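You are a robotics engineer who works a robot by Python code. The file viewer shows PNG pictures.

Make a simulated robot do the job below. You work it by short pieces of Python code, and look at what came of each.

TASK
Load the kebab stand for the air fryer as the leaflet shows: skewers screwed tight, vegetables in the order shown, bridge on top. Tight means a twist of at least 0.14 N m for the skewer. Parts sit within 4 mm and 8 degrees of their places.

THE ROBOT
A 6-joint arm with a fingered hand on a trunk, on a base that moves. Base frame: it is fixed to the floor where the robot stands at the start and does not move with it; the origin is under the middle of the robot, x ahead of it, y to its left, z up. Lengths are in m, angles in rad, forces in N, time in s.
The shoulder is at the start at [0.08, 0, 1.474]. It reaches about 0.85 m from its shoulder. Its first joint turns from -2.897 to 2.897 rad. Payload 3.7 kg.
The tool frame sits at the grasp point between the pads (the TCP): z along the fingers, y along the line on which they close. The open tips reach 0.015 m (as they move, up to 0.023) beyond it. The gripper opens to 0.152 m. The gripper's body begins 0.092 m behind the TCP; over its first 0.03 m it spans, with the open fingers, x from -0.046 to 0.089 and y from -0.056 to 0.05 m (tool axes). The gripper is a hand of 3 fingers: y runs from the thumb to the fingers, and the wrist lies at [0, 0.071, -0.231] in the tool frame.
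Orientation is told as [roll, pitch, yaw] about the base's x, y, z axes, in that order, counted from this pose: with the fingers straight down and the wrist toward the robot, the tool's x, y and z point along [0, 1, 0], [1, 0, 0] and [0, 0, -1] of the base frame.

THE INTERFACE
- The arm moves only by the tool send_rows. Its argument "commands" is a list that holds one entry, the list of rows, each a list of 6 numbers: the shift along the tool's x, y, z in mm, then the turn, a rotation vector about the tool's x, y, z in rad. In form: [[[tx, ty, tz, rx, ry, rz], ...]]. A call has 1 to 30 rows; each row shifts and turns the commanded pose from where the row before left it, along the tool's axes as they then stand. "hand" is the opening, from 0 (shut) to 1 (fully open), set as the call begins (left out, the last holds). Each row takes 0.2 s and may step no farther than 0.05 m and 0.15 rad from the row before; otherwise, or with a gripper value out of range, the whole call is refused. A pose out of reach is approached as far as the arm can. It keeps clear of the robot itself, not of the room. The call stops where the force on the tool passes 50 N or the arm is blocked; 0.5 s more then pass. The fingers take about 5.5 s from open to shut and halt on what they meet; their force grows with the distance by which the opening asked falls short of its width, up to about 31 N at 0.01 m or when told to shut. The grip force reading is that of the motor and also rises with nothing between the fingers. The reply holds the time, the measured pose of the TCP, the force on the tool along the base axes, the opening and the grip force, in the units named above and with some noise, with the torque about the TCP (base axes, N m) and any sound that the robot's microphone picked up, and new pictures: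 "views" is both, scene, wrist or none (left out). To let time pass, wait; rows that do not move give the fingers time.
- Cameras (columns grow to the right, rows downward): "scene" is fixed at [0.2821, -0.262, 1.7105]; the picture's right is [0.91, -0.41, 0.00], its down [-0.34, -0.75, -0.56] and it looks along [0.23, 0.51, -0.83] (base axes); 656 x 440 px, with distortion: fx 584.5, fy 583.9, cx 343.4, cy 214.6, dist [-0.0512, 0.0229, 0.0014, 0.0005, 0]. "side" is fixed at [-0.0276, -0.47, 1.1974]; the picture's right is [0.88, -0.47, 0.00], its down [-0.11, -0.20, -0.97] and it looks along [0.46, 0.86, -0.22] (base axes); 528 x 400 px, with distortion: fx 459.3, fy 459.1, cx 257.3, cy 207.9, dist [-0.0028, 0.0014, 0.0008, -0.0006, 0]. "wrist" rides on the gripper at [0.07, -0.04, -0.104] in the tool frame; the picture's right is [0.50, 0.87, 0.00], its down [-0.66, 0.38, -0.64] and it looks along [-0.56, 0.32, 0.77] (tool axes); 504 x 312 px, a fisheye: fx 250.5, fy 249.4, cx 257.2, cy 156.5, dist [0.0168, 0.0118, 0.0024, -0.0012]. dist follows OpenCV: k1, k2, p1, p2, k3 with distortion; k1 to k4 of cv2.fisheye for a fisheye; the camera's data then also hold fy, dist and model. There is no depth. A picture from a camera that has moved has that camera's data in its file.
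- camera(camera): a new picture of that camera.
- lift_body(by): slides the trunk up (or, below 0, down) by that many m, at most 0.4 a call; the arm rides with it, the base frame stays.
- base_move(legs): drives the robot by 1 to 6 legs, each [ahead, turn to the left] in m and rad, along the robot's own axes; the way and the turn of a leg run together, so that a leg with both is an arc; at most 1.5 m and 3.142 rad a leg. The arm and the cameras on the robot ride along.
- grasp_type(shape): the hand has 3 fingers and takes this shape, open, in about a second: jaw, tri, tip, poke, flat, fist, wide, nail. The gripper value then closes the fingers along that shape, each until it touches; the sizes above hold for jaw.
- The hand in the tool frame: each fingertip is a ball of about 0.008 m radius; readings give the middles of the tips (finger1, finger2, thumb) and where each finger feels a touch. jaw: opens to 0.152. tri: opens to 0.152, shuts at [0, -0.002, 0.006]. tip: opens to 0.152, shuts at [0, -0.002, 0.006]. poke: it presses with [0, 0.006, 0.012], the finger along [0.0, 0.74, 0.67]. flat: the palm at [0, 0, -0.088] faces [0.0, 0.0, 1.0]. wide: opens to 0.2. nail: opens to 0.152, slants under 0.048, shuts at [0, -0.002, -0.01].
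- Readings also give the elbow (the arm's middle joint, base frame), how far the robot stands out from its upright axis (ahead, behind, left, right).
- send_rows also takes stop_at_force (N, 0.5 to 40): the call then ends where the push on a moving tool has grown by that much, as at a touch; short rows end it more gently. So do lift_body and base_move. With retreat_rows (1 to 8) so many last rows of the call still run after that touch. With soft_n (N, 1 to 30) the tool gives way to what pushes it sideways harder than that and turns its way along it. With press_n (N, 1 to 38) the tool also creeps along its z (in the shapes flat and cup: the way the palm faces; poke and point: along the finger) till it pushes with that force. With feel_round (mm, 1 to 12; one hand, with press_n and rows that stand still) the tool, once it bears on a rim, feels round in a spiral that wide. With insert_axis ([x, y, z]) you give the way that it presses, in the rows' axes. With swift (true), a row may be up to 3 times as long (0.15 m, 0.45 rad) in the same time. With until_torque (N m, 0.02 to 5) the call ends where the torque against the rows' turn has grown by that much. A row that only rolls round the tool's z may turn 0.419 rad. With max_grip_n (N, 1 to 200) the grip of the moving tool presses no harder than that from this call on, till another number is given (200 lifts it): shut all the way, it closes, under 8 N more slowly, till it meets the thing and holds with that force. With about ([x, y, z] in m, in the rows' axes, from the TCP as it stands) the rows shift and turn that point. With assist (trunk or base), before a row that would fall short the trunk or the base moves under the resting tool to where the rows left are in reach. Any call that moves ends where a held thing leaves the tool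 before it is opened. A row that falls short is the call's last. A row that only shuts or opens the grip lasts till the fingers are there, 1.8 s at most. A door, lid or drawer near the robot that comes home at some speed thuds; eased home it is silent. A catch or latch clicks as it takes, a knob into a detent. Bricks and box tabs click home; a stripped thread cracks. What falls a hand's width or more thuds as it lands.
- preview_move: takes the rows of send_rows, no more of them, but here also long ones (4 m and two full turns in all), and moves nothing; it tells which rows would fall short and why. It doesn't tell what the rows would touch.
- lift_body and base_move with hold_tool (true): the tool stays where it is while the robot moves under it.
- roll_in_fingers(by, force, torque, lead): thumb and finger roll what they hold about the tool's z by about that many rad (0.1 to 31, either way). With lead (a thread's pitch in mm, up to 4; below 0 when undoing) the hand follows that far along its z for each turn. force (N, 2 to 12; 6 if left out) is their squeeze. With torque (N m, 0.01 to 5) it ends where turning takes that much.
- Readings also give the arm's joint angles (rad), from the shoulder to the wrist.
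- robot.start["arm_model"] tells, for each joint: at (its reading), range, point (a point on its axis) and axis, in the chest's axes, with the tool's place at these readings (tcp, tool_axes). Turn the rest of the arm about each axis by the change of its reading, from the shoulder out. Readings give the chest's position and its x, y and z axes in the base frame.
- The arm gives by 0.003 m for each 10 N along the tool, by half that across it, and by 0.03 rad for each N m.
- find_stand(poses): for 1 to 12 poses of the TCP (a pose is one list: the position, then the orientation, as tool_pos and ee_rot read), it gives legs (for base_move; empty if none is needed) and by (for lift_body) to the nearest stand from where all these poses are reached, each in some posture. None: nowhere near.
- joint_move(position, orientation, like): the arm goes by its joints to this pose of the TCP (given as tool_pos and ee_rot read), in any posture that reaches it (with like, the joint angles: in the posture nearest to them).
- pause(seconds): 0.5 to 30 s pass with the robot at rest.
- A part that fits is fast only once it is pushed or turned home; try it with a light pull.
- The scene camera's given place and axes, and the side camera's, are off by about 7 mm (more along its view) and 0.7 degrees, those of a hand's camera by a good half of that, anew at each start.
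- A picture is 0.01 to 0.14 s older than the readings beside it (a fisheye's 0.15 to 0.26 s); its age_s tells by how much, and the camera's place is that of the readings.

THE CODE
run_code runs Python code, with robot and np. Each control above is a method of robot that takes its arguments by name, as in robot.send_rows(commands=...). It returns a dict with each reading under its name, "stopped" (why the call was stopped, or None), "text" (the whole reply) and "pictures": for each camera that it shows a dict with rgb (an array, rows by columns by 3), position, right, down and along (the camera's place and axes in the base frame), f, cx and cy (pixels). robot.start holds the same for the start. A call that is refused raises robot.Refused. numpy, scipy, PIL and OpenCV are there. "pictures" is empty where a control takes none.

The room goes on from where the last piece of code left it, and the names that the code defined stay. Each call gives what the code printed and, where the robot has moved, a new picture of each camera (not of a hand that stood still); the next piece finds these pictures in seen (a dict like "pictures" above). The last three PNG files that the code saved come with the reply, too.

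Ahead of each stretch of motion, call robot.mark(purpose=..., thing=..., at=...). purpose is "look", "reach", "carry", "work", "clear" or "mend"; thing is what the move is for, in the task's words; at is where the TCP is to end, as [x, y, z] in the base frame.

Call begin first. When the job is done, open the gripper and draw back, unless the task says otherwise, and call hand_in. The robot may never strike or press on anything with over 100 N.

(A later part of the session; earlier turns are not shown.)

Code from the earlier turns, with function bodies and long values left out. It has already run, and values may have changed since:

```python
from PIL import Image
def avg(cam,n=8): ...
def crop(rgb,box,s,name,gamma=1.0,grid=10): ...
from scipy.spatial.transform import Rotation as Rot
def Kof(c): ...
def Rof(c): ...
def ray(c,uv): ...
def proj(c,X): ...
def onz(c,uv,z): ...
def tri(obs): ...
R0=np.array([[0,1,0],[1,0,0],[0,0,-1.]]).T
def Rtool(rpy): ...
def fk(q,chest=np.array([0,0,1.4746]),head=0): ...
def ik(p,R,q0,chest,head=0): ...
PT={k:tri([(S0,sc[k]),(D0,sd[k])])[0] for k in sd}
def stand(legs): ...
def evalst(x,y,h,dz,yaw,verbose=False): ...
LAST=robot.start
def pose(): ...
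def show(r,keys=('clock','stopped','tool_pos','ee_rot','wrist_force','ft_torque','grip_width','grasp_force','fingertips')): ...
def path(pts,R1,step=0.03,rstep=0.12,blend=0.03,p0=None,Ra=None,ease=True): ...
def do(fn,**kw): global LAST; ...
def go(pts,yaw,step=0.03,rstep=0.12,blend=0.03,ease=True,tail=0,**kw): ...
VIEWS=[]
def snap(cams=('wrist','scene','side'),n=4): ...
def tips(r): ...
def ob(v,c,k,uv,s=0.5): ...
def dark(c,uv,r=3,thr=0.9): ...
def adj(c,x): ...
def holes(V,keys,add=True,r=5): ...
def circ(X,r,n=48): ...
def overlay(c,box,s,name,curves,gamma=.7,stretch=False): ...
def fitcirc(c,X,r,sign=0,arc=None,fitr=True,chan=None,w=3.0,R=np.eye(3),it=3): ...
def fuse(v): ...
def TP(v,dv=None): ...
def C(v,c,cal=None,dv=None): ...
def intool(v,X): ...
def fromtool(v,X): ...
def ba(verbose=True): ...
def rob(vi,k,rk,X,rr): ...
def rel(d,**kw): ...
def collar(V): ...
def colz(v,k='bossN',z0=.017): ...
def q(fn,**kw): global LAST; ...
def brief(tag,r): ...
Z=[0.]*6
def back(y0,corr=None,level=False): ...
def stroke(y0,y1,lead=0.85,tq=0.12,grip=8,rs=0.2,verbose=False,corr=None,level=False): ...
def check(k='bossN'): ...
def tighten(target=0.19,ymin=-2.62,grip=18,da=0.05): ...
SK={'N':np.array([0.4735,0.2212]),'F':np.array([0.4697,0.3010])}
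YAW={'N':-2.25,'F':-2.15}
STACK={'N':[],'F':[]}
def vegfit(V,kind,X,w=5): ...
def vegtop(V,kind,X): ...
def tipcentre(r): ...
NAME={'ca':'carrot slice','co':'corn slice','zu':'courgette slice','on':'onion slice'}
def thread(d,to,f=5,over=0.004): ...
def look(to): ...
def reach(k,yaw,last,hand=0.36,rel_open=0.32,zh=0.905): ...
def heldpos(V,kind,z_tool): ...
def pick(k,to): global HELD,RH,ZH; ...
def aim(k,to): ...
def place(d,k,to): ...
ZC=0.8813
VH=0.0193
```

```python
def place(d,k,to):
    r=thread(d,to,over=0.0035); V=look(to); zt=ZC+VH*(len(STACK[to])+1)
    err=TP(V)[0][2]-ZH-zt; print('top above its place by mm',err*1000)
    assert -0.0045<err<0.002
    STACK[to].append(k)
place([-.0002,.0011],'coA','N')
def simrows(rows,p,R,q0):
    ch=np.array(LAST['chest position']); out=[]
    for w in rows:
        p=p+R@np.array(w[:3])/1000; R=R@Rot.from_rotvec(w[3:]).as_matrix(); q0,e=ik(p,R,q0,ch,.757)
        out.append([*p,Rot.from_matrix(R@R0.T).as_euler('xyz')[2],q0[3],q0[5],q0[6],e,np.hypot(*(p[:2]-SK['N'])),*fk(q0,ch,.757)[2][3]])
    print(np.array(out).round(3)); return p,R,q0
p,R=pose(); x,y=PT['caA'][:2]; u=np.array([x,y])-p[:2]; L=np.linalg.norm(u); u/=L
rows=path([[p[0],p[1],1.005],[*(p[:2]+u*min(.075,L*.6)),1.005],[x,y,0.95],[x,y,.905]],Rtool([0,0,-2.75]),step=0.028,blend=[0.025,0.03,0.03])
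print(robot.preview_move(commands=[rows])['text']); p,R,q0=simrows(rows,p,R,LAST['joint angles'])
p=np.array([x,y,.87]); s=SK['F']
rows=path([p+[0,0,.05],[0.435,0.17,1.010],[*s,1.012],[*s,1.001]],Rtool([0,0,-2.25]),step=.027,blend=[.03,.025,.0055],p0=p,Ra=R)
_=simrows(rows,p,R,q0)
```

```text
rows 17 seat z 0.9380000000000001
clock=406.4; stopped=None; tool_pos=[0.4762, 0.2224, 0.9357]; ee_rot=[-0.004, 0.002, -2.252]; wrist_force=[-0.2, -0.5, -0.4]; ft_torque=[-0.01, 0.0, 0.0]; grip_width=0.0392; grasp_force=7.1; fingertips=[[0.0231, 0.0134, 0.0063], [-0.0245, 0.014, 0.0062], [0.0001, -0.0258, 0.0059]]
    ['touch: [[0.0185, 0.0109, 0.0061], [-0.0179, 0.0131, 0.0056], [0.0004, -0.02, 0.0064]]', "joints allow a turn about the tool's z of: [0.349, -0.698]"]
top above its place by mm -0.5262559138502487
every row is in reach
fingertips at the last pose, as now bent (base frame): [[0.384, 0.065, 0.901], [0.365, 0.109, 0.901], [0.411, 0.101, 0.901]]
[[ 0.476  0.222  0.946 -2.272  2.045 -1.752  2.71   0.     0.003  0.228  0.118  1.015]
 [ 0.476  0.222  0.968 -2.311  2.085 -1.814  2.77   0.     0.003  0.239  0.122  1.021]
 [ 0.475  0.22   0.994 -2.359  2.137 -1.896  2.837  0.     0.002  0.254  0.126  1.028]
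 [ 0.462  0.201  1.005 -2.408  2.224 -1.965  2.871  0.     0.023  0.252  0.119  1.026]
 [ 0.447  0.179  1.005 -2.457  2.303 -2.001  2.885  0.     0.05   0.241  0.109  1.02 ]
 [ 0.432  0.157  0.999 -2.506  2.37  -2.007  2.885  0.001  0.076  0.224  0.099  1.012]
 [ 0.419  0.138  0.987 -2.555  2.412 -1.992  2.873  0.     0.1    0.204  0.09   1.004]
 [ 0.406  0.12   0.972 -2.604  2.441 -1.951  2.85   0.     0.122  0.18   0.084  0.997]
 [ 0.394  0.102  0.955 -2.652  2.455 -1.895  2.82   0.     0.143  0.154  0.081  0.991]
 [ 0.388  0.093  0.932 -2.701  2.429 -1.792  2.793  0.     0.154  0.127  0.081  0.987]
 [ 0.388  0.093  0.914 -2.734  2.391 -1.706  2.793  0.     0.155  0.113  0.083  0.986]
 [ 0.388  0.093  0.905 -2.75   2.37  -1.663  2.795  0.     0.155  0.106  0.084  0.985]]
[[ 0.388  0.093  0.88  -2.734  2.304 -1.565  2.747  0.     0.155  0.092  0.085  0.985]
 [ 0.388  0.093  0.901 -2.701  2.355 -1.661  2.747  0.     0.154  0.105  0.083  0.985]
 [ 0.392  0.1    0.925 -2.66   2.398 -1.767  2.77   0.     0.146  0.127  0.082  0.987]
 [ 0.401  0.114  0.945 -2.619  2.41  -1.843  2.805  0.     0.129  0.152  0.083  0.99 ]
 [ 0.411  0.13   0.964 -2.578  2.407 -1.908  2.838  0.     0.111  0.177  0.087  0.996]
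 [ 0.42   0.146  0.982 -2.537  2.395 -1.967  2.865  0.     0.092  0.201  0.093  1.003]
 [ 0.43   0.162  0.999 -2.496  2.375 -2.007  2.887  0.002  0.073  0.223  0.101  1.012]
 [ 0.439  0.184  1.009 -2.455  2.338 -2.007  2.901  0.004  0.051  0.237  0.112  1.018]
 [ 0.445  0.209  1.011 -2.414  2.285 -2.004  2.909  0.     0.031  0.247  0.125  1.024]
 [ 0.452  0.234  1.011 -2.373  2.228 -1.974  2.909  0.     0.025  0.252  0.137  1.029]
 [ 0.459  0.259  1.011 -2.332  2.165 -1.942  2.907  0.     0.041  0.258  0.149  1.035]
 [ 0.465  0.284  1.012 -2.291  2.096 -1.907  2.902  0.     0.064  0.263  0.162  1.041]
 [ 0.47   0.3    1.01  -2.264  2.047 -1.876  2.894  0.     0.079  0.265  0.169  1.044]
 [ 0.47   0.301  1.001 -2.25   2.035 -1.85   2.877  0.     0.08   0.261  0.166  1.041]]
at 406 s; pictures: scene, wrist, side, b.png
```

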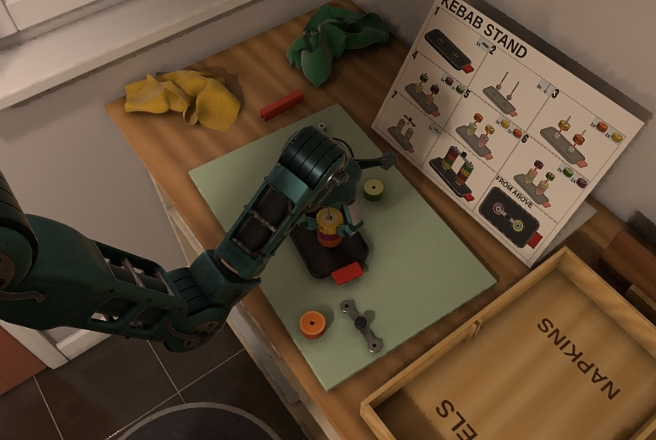

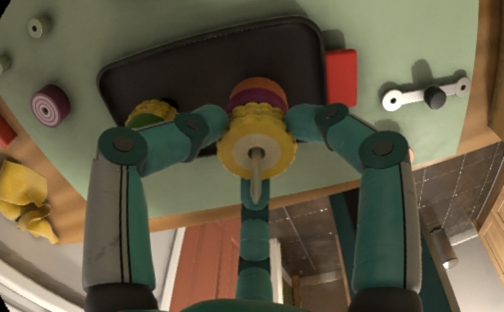

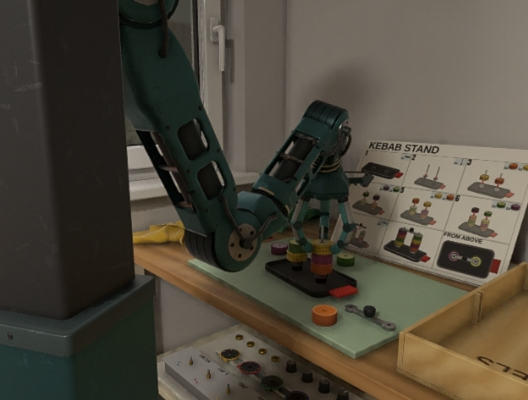

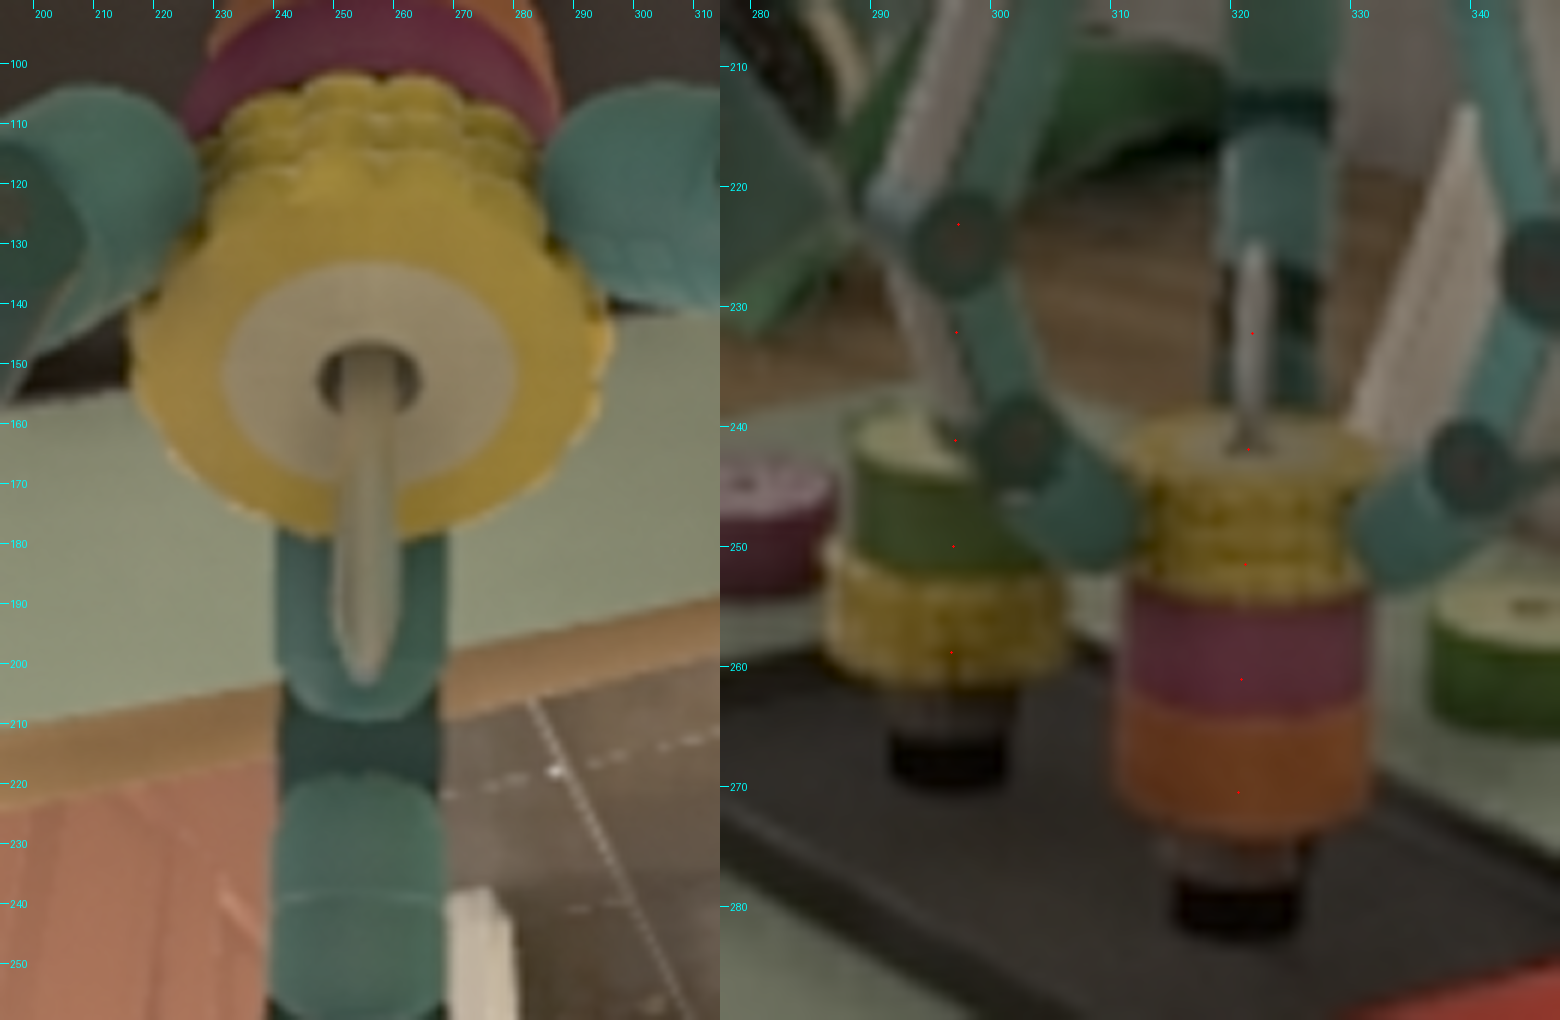

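```python
def reach(k,yaw,last,hand=0.36,rel_open=0.32,zh=0.905,via=None,xy=None,name=None):
    p,R=pose(); robot.mark(purpose='clear',thing=last,at=[float(v) for v in p])
    r=q(robot.send_rows,commands=[[Z]],hand=rel_open); brief('open',r)
    x,y=PT[k][:2] if xy is None else xy; robot.mark(purpose='reach',thing=name or NAME[k[:2]],at=[x,y,0.870 if name is None else 0.874])
    p,R=pose(); u=np.array([x,y])-p[:2]; L=np.linalg.norm(u); u/=L
    rows=path([[p[0],p[1],1.005],via or [*(p[:2]+u*min(.075,L*.6)),1.005],[x,y,0.95],[x,y,zh]],Rtool([0,0,yaw]),step=0.028,blend=[0.025,0.03,0.03])
    t=robot.preview_move(commands=[rows])['text']; assert t.startswith('every'),t
    r=q(robot.send_rows,commands=[rows],hand=hand); brief('hover',r); assert not r['stopped']
    return snap()
def pick(k,to,via=None):
    global HELD,RH,ZH
    V=VIEWS[-1]; X,RH,e=vegtop(V,k[:2],PT[k]); d=X-TP(V)[0]; print('pick offset',d,RH,e)
    overlay(C(V,'wrist'),(170,50,340,200),5,'c.png',[circ(X,RH),[X]],.7)
    assert np.hypot(*d[:2])<0.006
    p,R=pose(); rows=path([p+[d[0],d[1],-.015],p+d+[0,0,-.0015]],R,step=.012,blend=.005)
    r=q(robot.send_rows,commands=[rows]); brief('down',r); assert not r['stopped']
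    r=q(robot.send_rows,commands=[[Z]],hand=0,max_grip_n=10); brief('shut',r); assert 0.028<r['grip_width']<0.046
    V=snap(('wrist',),2); ZH=TP(V)[0][2]-PT[k][2]; HELD=heldpos(V,k[:2],ZH)
    s=SK[to]-(Rtool([0,0,YAW[to]])@HELD)[:2]; robot.mark(purpose='carry',thing=NAME[k[:2]],at=[*s,ZC+VH*(len(STACK[to])+1)-.001])
    p,R=pose(); u=(p[:2]-s); L=np.linalg.norm(u); u/=L
    pts=[p+[0,0,.06],via or [*(s+u*min(.09,L-.04)),1.012],[*s,1.012],[*s,1.001]]
    rows=path(pts,Rtool([0,0,YAW[to]]),step=.027,blend=[.03,.03,.0055])
    t=robot.preview_move(commands=[rows])['text']; assert t.startswith('every'),t
    r=q(robot.send_rows,commands=[rows]); brief('over',r); assert not r['stopped']
SK['N']=np.array([0.4738,0.2210]); SK['F']=np.array([0.4701,0.3012]); YAW['F']=-2.22
V=reach('caA',-2.8,'corn slice',rel_open=0.34,via=[0.452,0.15,1.0]); Vca=V; pick('caA','F',via=[0.458,0.15,1.006]); d=aim('caA','F')
```

```text
open 407.6 [0.4763, 0.2224, 0.9359] [-0.004, 0.002, -2.252] F [0.4, 0.5, 0.3] T [0.0, 0.02, -0.01] w 0.0507 0.0  ['mean force: [-0.05, -0.05, 0.17]']
hover 410.4 [0.3863, 0.0924, 0.9072] [0.004, 0.001, -2.801] F [-0.5, 0.3, -1.2] T [-0.01, -0.01, 0.02] w 0.0544 0.1  
pick offset [ 0.0019  0.0005 -0.0354] 0.02001582258603962 0.09548058462544357
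down 411.9 [0.3888, 0.0912, 0.8694] [0.002, -0.001, -2.801] F [-0.6, -0.5, 0.4] T [0.02, 0.0, 0.04] w 0.0544 0.0  
shut 413.4 [0.3889, 0.0912, 0.8695] [0.002, -0.001, -2.801] F [-0.2, 0.8, 0.5] T [0.02, -0.01, -0.04] w 0.038 10.3  ['mean force: [0.23, -0.21, 0.01]']
held by z [-2.0522  0.4386 -2.2503] by size [-0.8479 -0.2365 -3.9534] tips [-0.6732 -0.4117] e 0.19
over 416.9 [0.4701, 0.3023, 1.0012] [0.002, 0.003, -2.224] F [-0.4, 0.0, 0.0] T [-0.01, -0.02, 0.02] w 0.038 10.5  
held by z [-1.9668  0.4856 -2.2498] by size [-2.1998  0.6165 -1.9199] tips [-0.4154 -0.6272] e 0.34
target [0.4707 0.3006 0.9199] [ 0.6198 -0.611 ] 0.018088423626783257 0.20087574936137137
offset [  1.3956  -1.5634 -83.383 ]
at 417 s; pictures: scene, wrist, side, c.png, a.png
```

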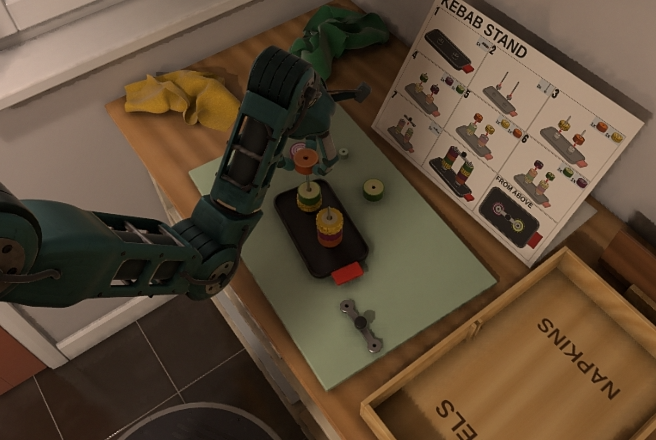

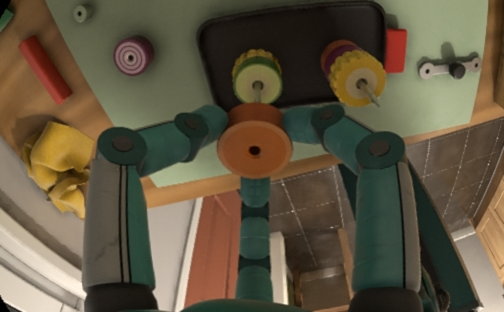

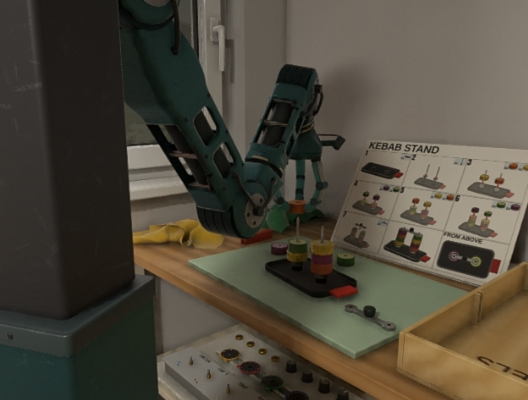

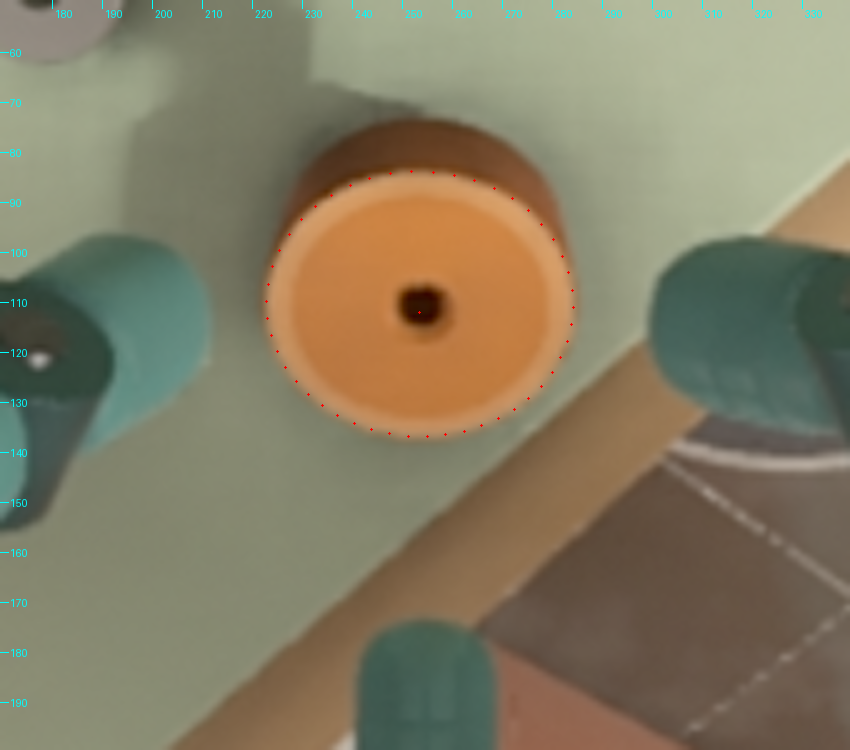

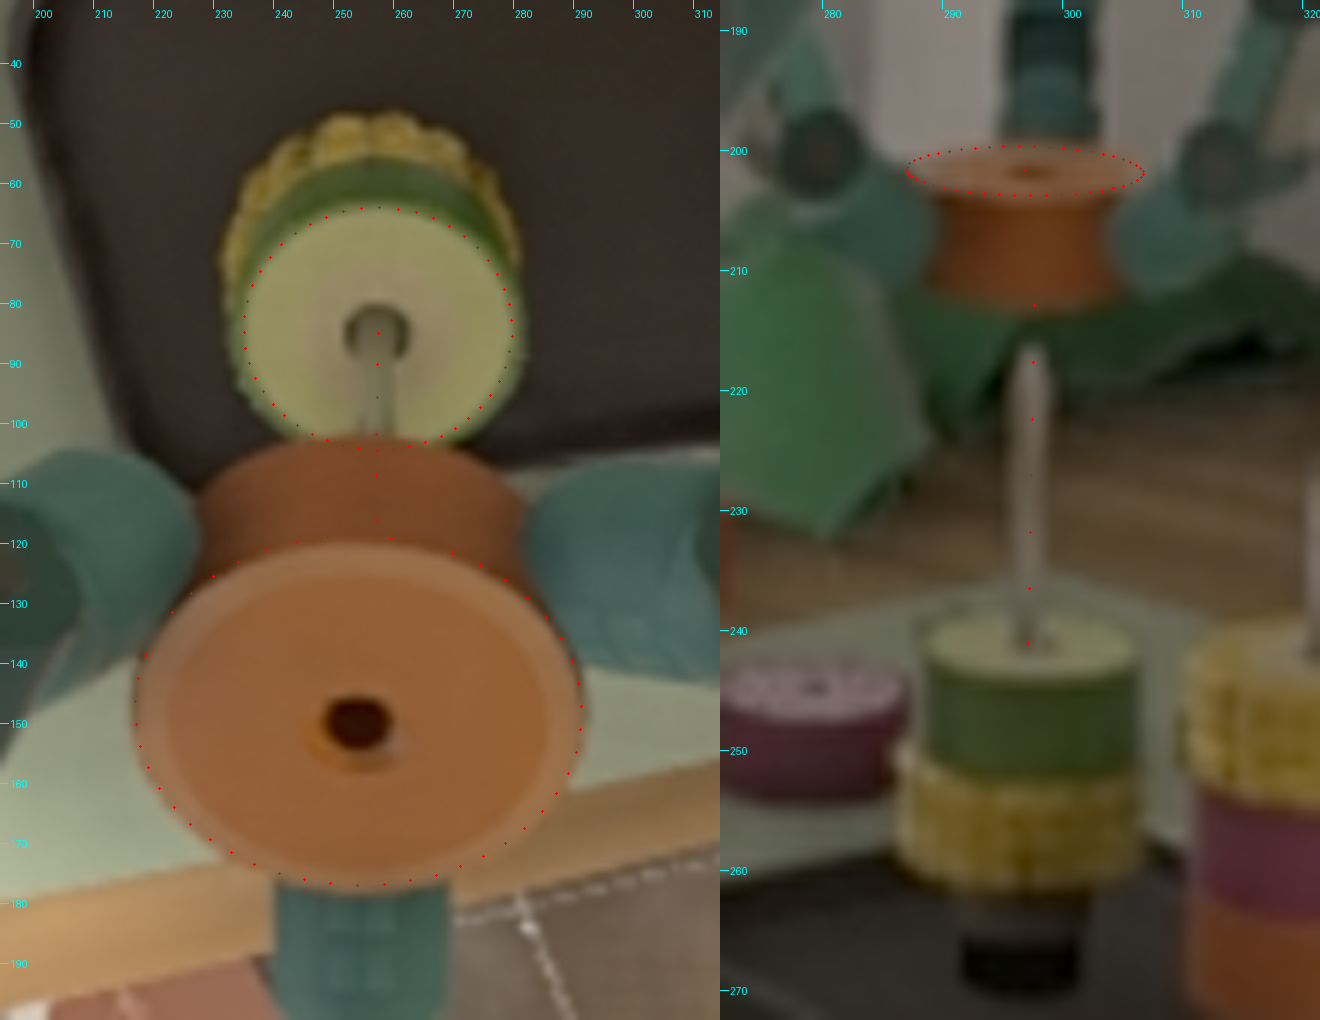

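```python
def place(d,k,to):
    r=thread(d,to,over=0.003-ZH*0.7); V=look(to); zt=ZC+VH*(len(STACK[to])+1)
    err=TP(V)[0][2]-ZH-zt; print('top above its place by mm',err*1000)
    assert -0.0045<err<0.002
    STACK[to].append(k)
place([.0008,-.0015],'caA','F')
V=reach('zuB',-2.28,'carrot slice',rel_open=0.33); pick('zuB','N'); d=aim('zuB','N')
```

```text
rows 19 seat z 0.9380000000000001
clock=422.2; stopped=stopped in row 19: the force on the tool changed by as much as was asked; the commanded pose now lies on the row's line, as far along as the tool got; tool_pos=[0.4726, 0.2997, 0.9355]; ee_rot=[0.001, 0.003, -2.224]; wrist_force=[-2.3, 1.9, 1.2]; ft_torque=[0.02, 0.03, 0.0]; grip_width=0.038; grasp_force=10.1; fingertips=[[0.0209, 0.0122, 0.0059], [-0.0215, 0.0126, 0.0058], [0.0003, -0.0255, 0.0047]]
    ['touch: [[0.0152, 0.0096, 0.0056], [-0.0181, 0.0088, 0.0057], [-0.0016, -0.0204, 0.005]]', "joints allow a turn about the tool's z of: [0.175, -0.873]", "stopped in row 19: the force on the tool changed by as much as was asked; the commanded pose now lies on the row's line, as far along as the tool got"]
top above its place by mm -0.8003518663100007
open 423.4 [0.4728, 0.2993, 0.9356] [0.002, 0.003, -2.224] F [-0.4, 0.2, -0.2] T [0.0, 0.02, -0.03] w 0.0505 0.0  ['mean force: [-0.97, 0.33, 0.58]']
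hover 426.0 [0.5913, 0.2953, 0.9041] [0.001, -0.005, -2.275] F [-0.5, -0.2, -0.4] T [-0.01, 0.01, -0.02] w 0.0558 0.1  
pick offset [ 0.0013 -0.0017 -0.0331] 0.017909124628621553 0.10279813485336646
down 427.3 [0.5922, 0.2938, 0.871] [0.0, -0.005, -2.275] F [-0.2, -0.1, 0.2] T [-0.01, -0.02, 0.01] w 0.0558 0.2  
shut 428.9 [0.5922, 0.2937, 0.8711] [0.001, -0.004, -2.275] F [-0.1, 0.6, 0.1] T [-0.01, -0.02, -0.01] w 0.0367 6.9  ['mean force: [-0.1, -0.09, 0.09]']
held by z [-1.321   0.4458 -0.4664] by size [ 0.3663 -0.5097 -2.9175] tips [ 1.3294 -0.9906] e 0.08
over 431.7 [0.4742, 0.2186, 1.0007] [-0.004, 0.001, -2.251] F [0.7, 0.1, 1.0] T [-0.01, 0.01, -0.02] w 0.036 10.1  
held by z [-1.1526  0.3239 -0.4623] by size [ 0.5174 -0.6211 -2.894 ] tips [ 1.3294 -0.9906] e 0.13
target [0.4752 0.2206 0.9392] [ 1.3653 -0.3516] 0.013026120245894118 0.10787339158925409
offset [  0.1588   1.4807 -63.9022]
at 432 s; pictures: scene, wrist, side, b.png, c.png, a.png
```

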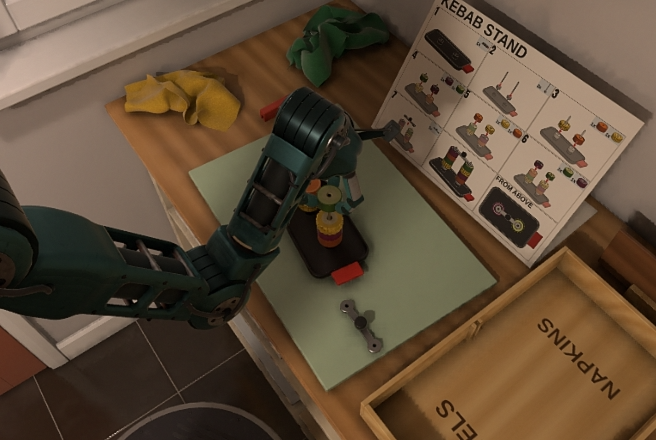

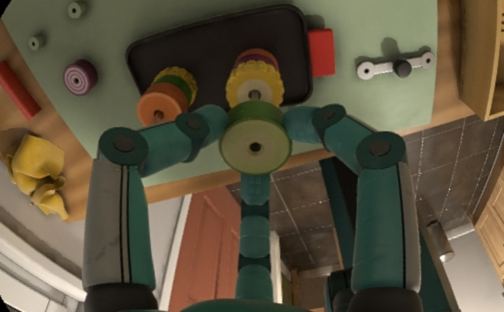

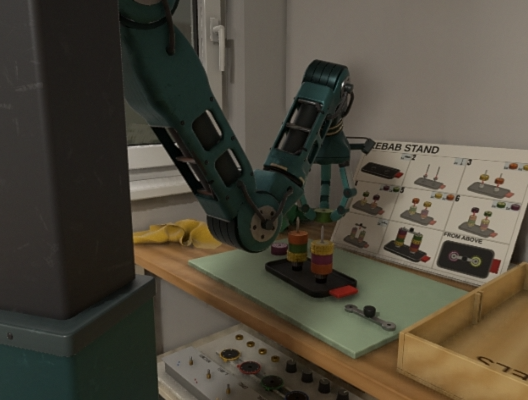

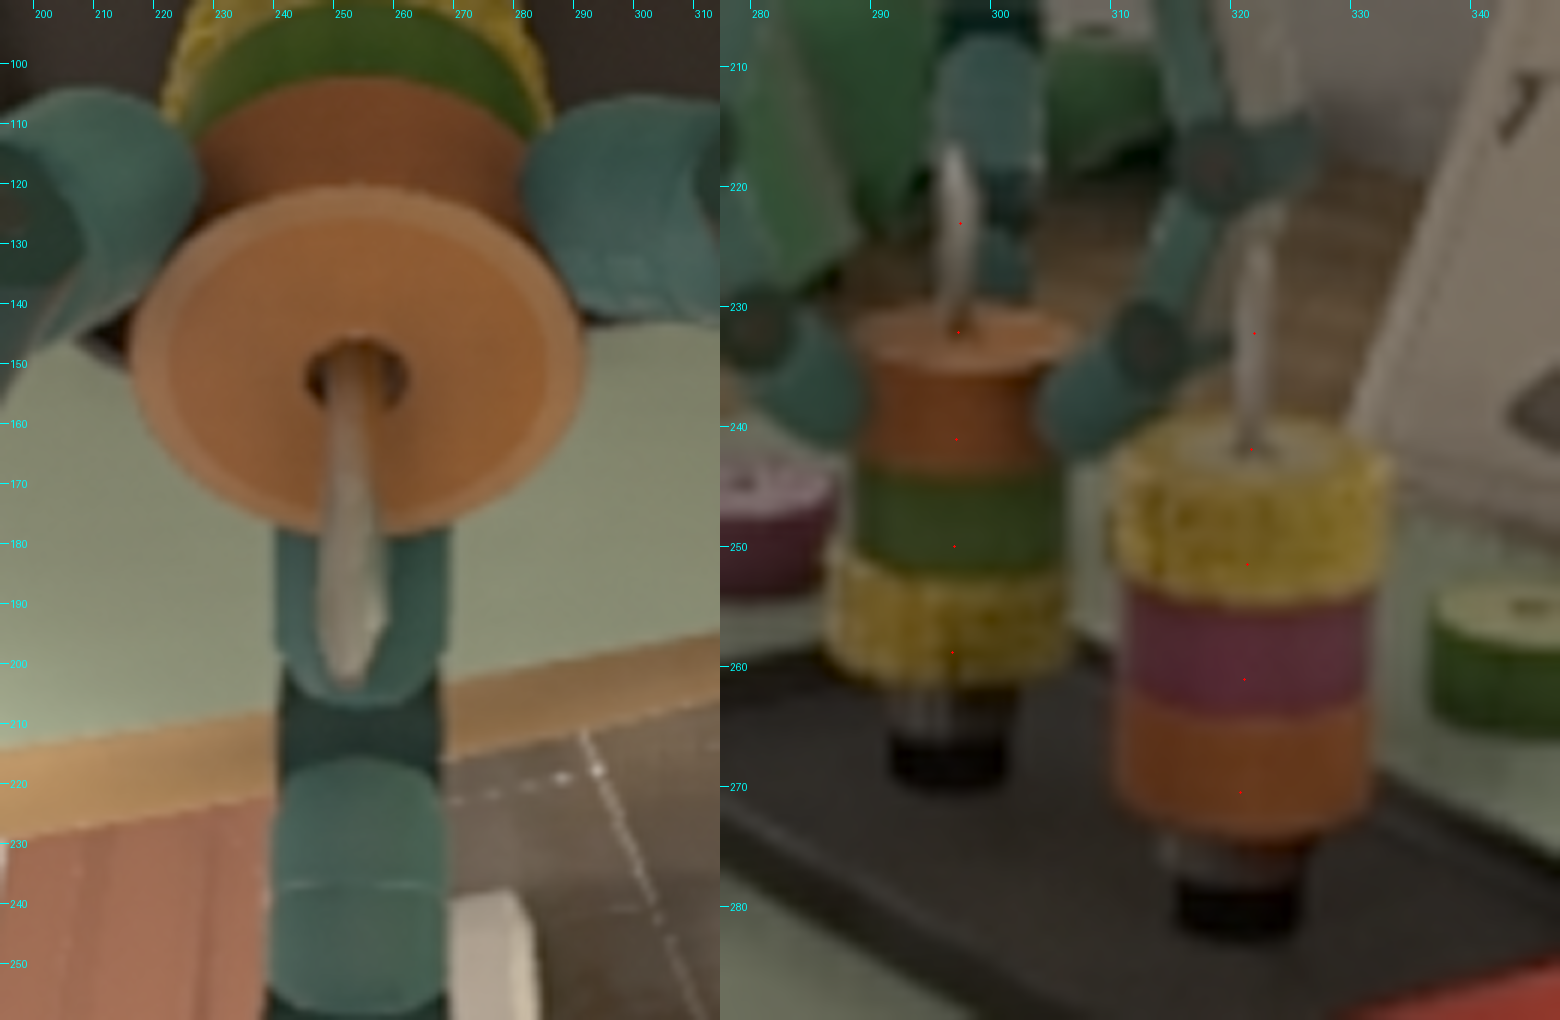

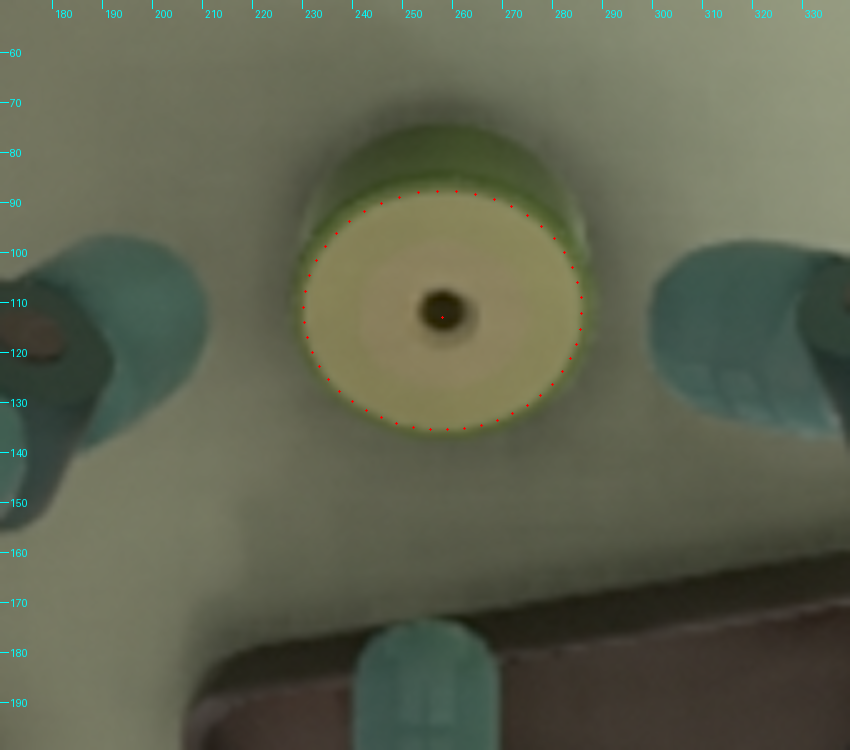

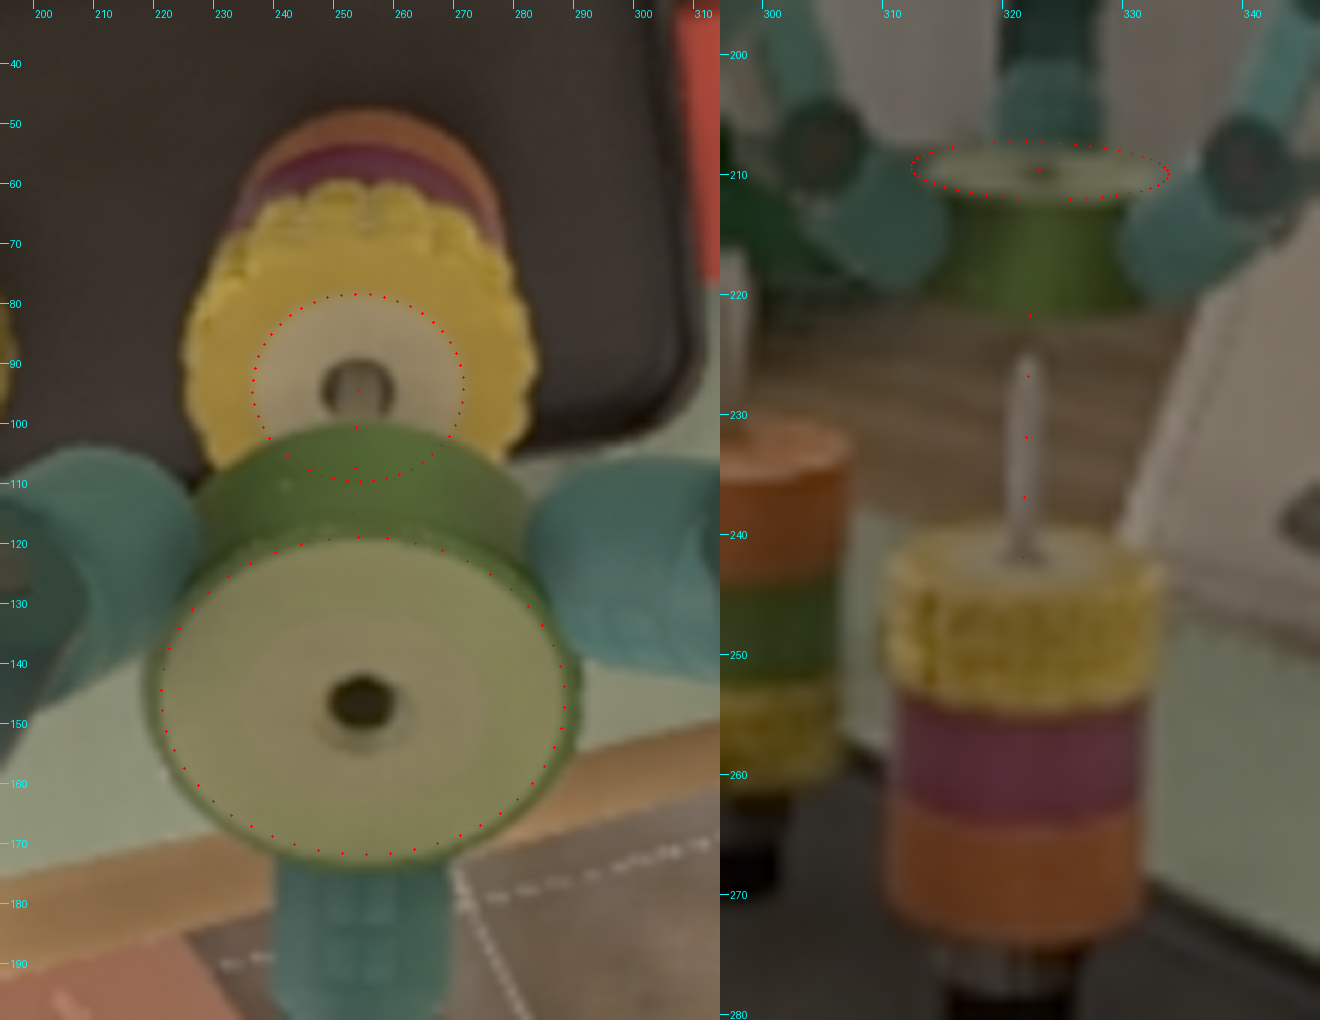

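```python
place([-.0001,.0015],'zuB','N')
YAW['F']=-2.15
V=reach('onA',-2.1,'courgette slice',rel_open=0.33,via=[0.498,0.395,1.005]); pick('onA','F'); d=aim('onA','F')
```

```text
rows 16 seat z 0.9573
clock=436.0; stopped=stopped in row 16: the force on the tool changed by as much as was asked; the commanded pose now lies on the row's line, as far along as the tool got; tool_pos=[0.474, 0.2215, 0.9556]; ee_rot=[-0.002, 0.002, -2.251]; wrist_force=[0.4, 0.5, 1.1]; ft_torque=[-0.02, -0.02, 0.0]; grip_width=0.0365; grasp_force=10.5; fingertips=[[0.0222, 0.0124, 0.0048], [-0.0208, 0.0113, 0.0048], [0.0002, -0.0263, 0.0063]]
    ['touch: [[0.0177, 0.0083, 0.0055], [-0.017, 0.0091, 0.0057], [0.0007, -0.0204, 0.0053]]', "joints allow a turn about the tool's z of: [0.349, -0.524]", "stopped in row 16: the force on the tool changed by as much as was asked; the commanded pose now lies on the row's line, as far along as the tool got"]
top above its place by mm -2.7227449840697693
open 437.1 [0.4725, 0.2214, 0.9553] [-0.004, 0.001, -2.251] F [-0.9, 0.4, 0.7] T [-0.01, 0.02, 0.0] w 0.0499 0.1  ['mean force: [0.0, -0.23, 0.79]']
hover 440.3 [0.5051, 0.4295, 0.9044] [0.004, -0.001, -2.101] F [0.4, 0.2, -0.6] T [0.03, 0.03, 0.03] w 0.0555 0.0  
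pick offset [-0.0011  0.0001 -0.033 ] 0.01743864692750077 0.09497810439244053
down 441.6 [0.5019, 0.4301, 0.8703] [0.004, -0.001, -2.101] F [0.9, 0.0, -0.2] T [0.03, 0.01, -0.01] w 0.0555 0.0  
shut 443.0 [0.5022, 0.4302, 0.8705] [0.004, 0.0, -2.101] F [0.3, -0.4, 0.6] T [-0.04, -0.03, -0.01] w 0.0374 7.4  ['mean force: [-0.12, 0.11, 0.21]']
held by z [-0.6552  1.3041 -0.6416] by size [ 0.7987  0.4561 -2.7694] tips [1.402  0.4311] e 0.1
over 445.7 [0.4707, 0.3008, 1.001] [0.002, -0.007, -2.148] F [-0.1, -0.4, -1.0] T [-0.01, 0.0, 0.01] w 0.0373 10.0  
held by z [-0.9367  1.3465 -0.6319] by size [ 1.0201  0.2084 -3.485 ] tips [1.1597 0.1757] e 0.15
target [0.4705 0.3016 0.9392] [0.4487 0.4032] 0.020253634520942396 0.19447625860116996
offset [ -0.0174   1.4739 -64.4402]
at 446 s; pictures: scene, wrist, side, b.png, c.png, a.png
```

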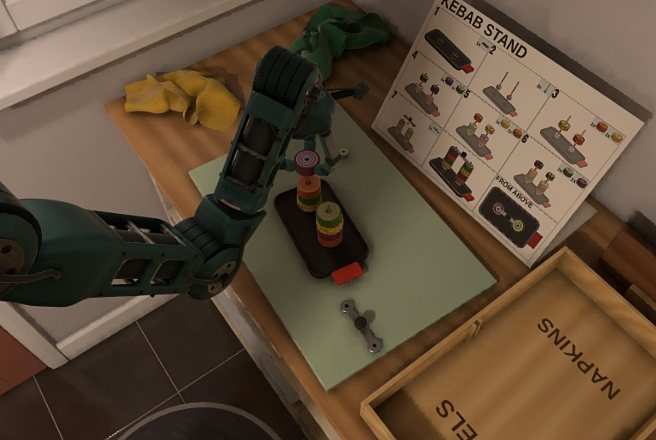

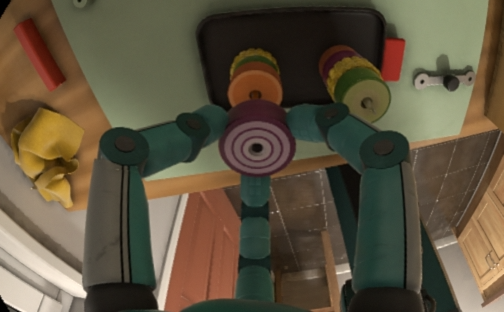

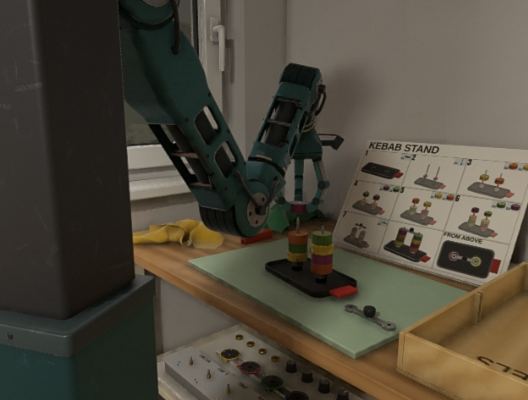

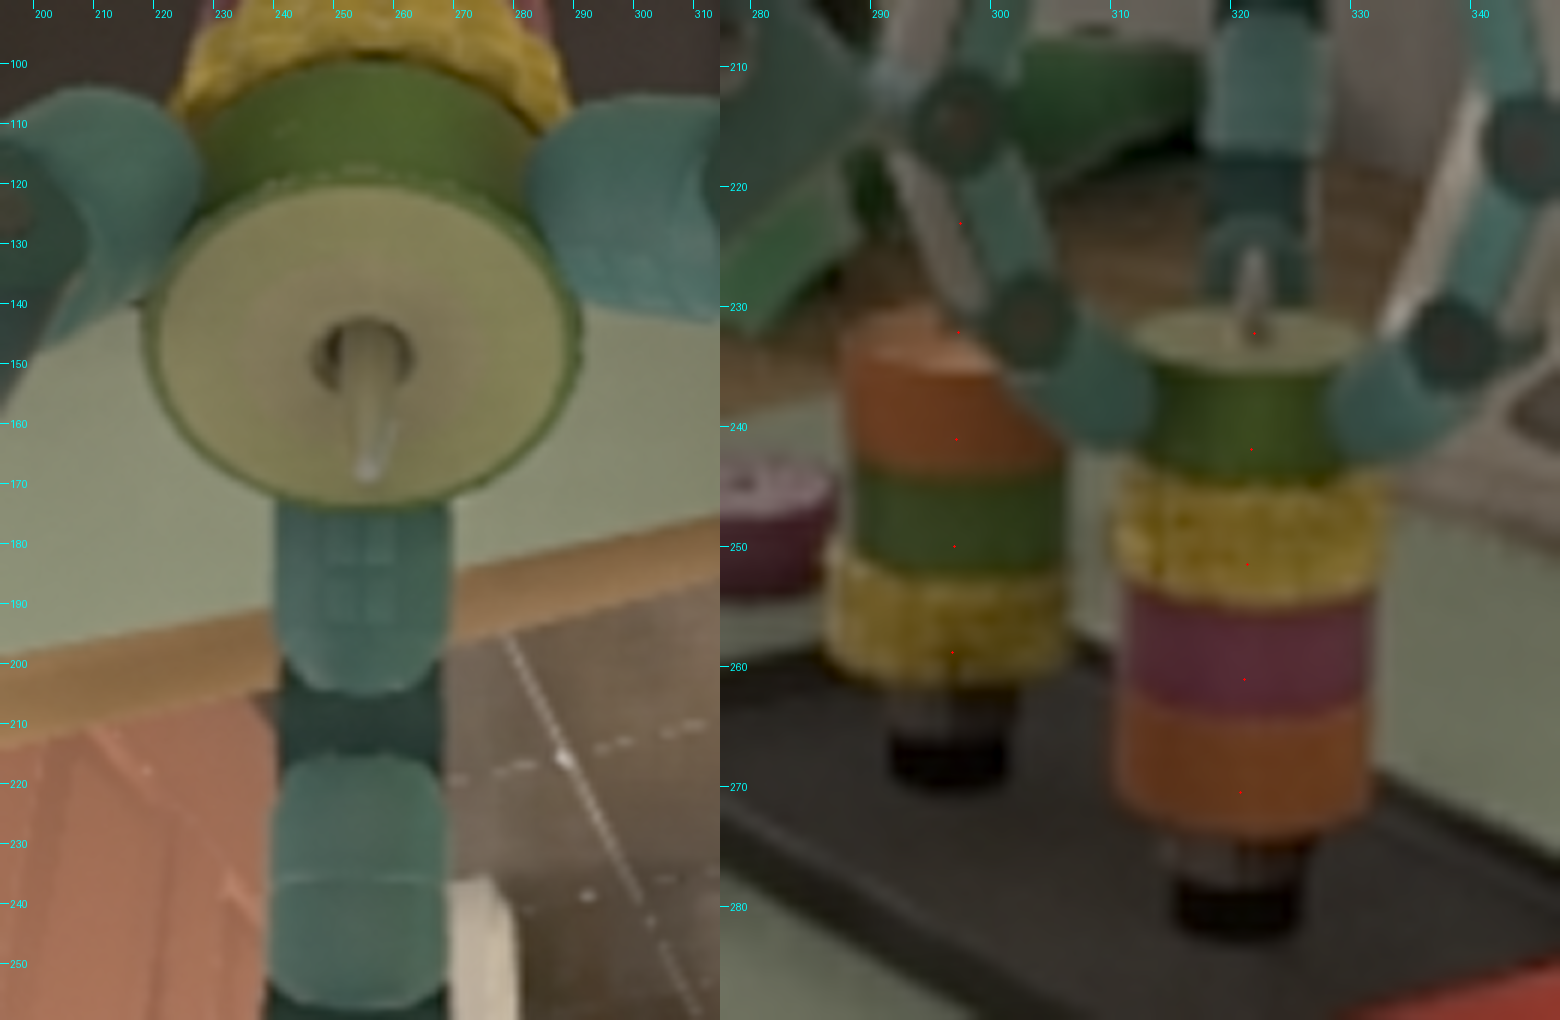

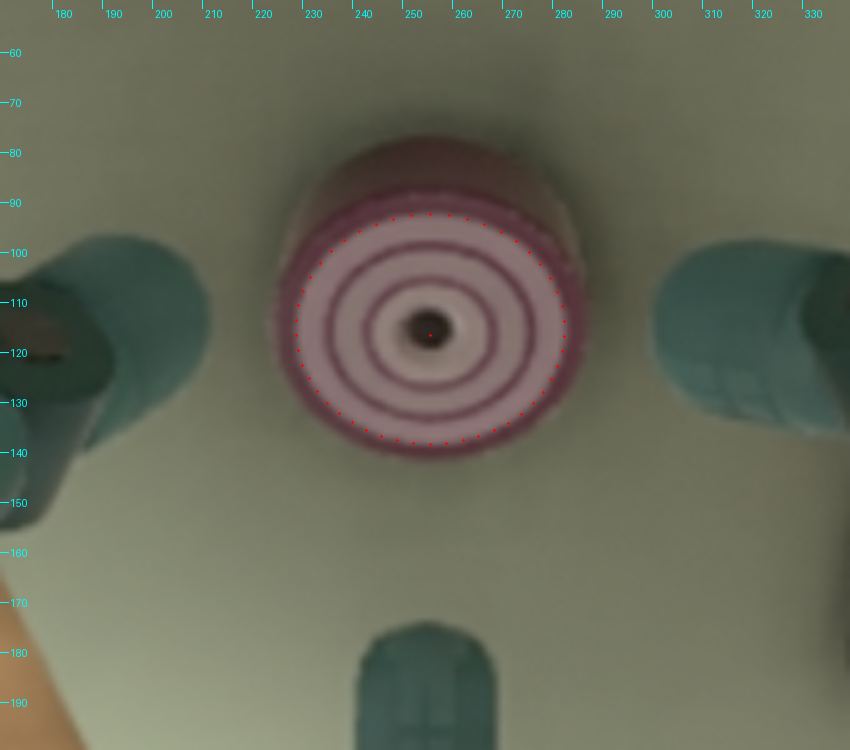

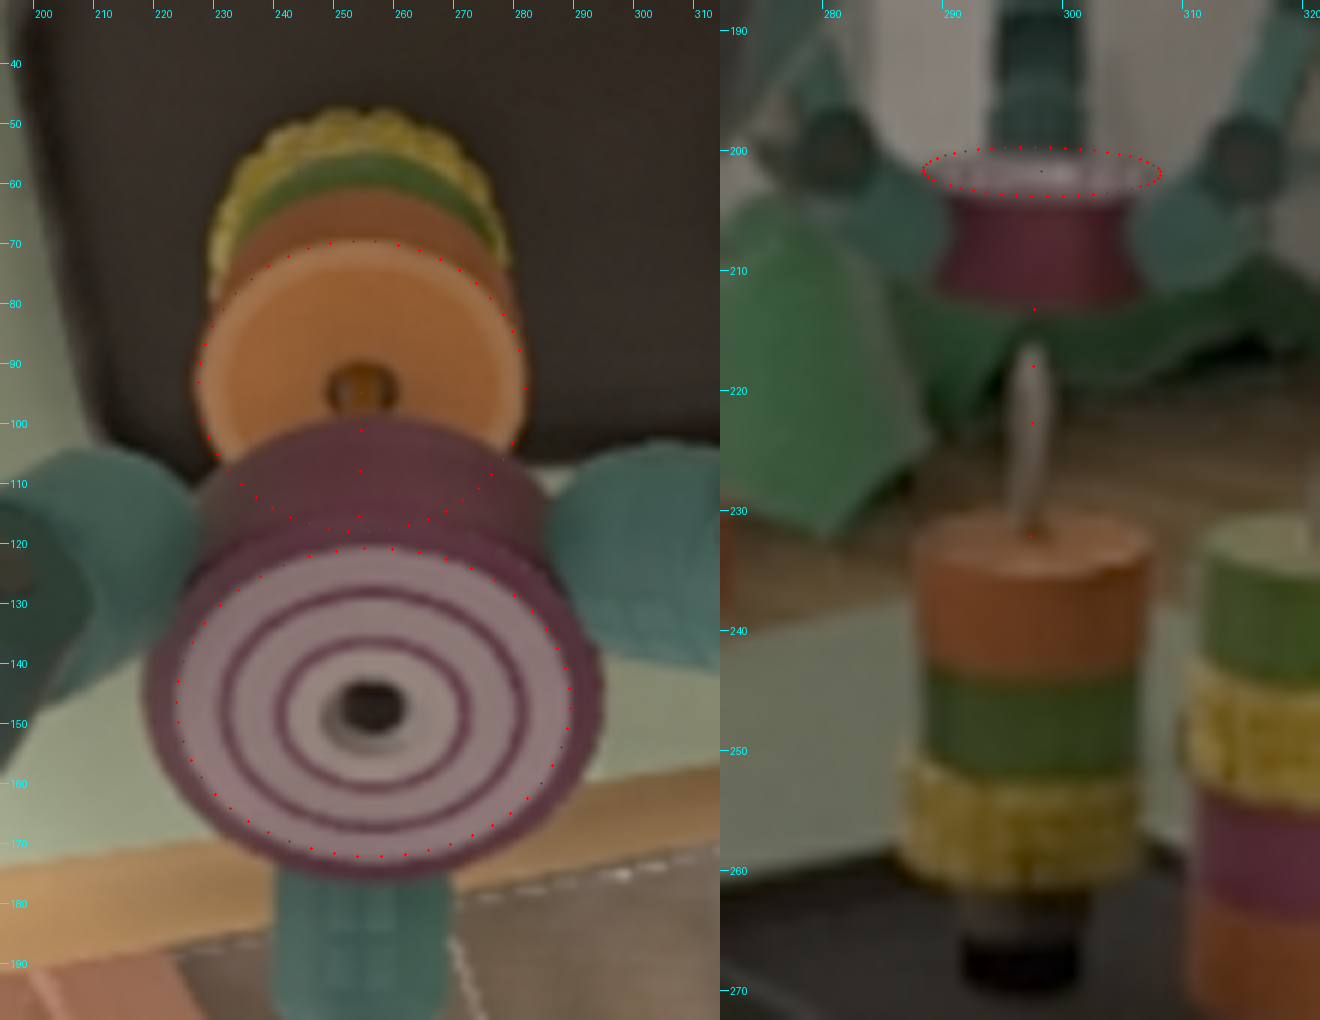

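```python
place([-.0002,.0014],'onA','F')
BM=(PT['br1']+PT['br2'])/2; print(BM,np.degrees(np.arctan2(*(PT['br1']-PT['br2'])[1::-1])),np.degrees(np.arctan2(*(SK['F']-SK['N'])[::-1])))
Vco=[v for v in VIEWS if 'side' in v and np.linalg.norm(np.array(v['r']['tool_pos'])-[.5243,.0583,.9084])<.002][0]
cur=[circ(np.r_[BM[:2],z],.009,36) for z in (.859,.873)]+[circ(PT[k],.0105,36) for k in('br1','br2')]
i1=overlay(C(Vco,'wrist'),(225,130,345,205),10,None,cur,.6)
i2=overlay(C(VIEWS[-1],'side'),(340,298,400,335),20,None,cur,.6)
Image.fromarray(np.vstack([np.array(i1),np.array(i2)])).save('a.png')
ch=np.array(LAST['chest position'])
for P_ in ([*BM[:2],.872],[*BM[:2],.93],[.472,.261,1.0],[.472,.261,.98]):
    ok=[]
    for ys in (np.arange(-2.3,-3.2,-.05),np.arange(-2.3,-.8,.05)):
        qq=LAST['joint angles']; good=None
        for yw in ys:
            qq,e=ik(np.array(P_),Rtool([0,0,yw]),qq,ch,.757)
            if e>1e-4: break
            good=round(yw,2)
        ok.append(good)
    print(P_,ok)
```

```text
rows 16 seat z 0.9573
clock=450.0; stopped=stopped in row 16: the force on the tool changed by as much as was asked; the commanded pose now lies on the row's line, as far along as the tool got; tool_pos=[0.4703, 0.3024, 0.9565]; ee_rot=[-0.001, -0.001, -2.152]; wrist_force=[-0.1, -2.0, 0.2]; ft_torque=[-0.05, -0.01, -0.01]; grip_width=0.0379; grasp_force=10.1; fingertips=[[0.0245, 0.0142, 0.0059], [-0.0221, 0.0128, 0.0059], [-0.0008, -0.0246, 0.0054]]
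    ['touch: [[0.0188, 0.0098, 0.0062], [-0.0166, 0.0101, 0.0062], [0.0011, -0.0202, 0.0058]]', "joints allow a turn about the tool's z of: [0.175, -0.698]", "stopped in row 16: the force on the tool changed by as much as was asked; the commanded pose now lies on the row's line, as far along as the tool got"]
top above its place by mm -1.2325461884458155
[0.4575 0.0635 0.8591] 97.96701063063797 92.6414485352066
[np.float64(0.4575107886710742), np.float64(0.06345682879706807), 0.872] [np.float64(-3.05), np.float64(-1.75)]
[np.float64(0.4575107886710742), np.float64(0.06345682879706807), 0.93] [np.float64(-3.0), np.float64(-2.05)]
[0.472, 0.261, 1.0] [np.float64(-2.5), np.float64(-1.8)]
[0.472, 0.261, 0.98] [np.float64(-2.5), np.float64(-1.65)]
at 450 s; pictures: scene, wrist, side, b.png, a.png
```

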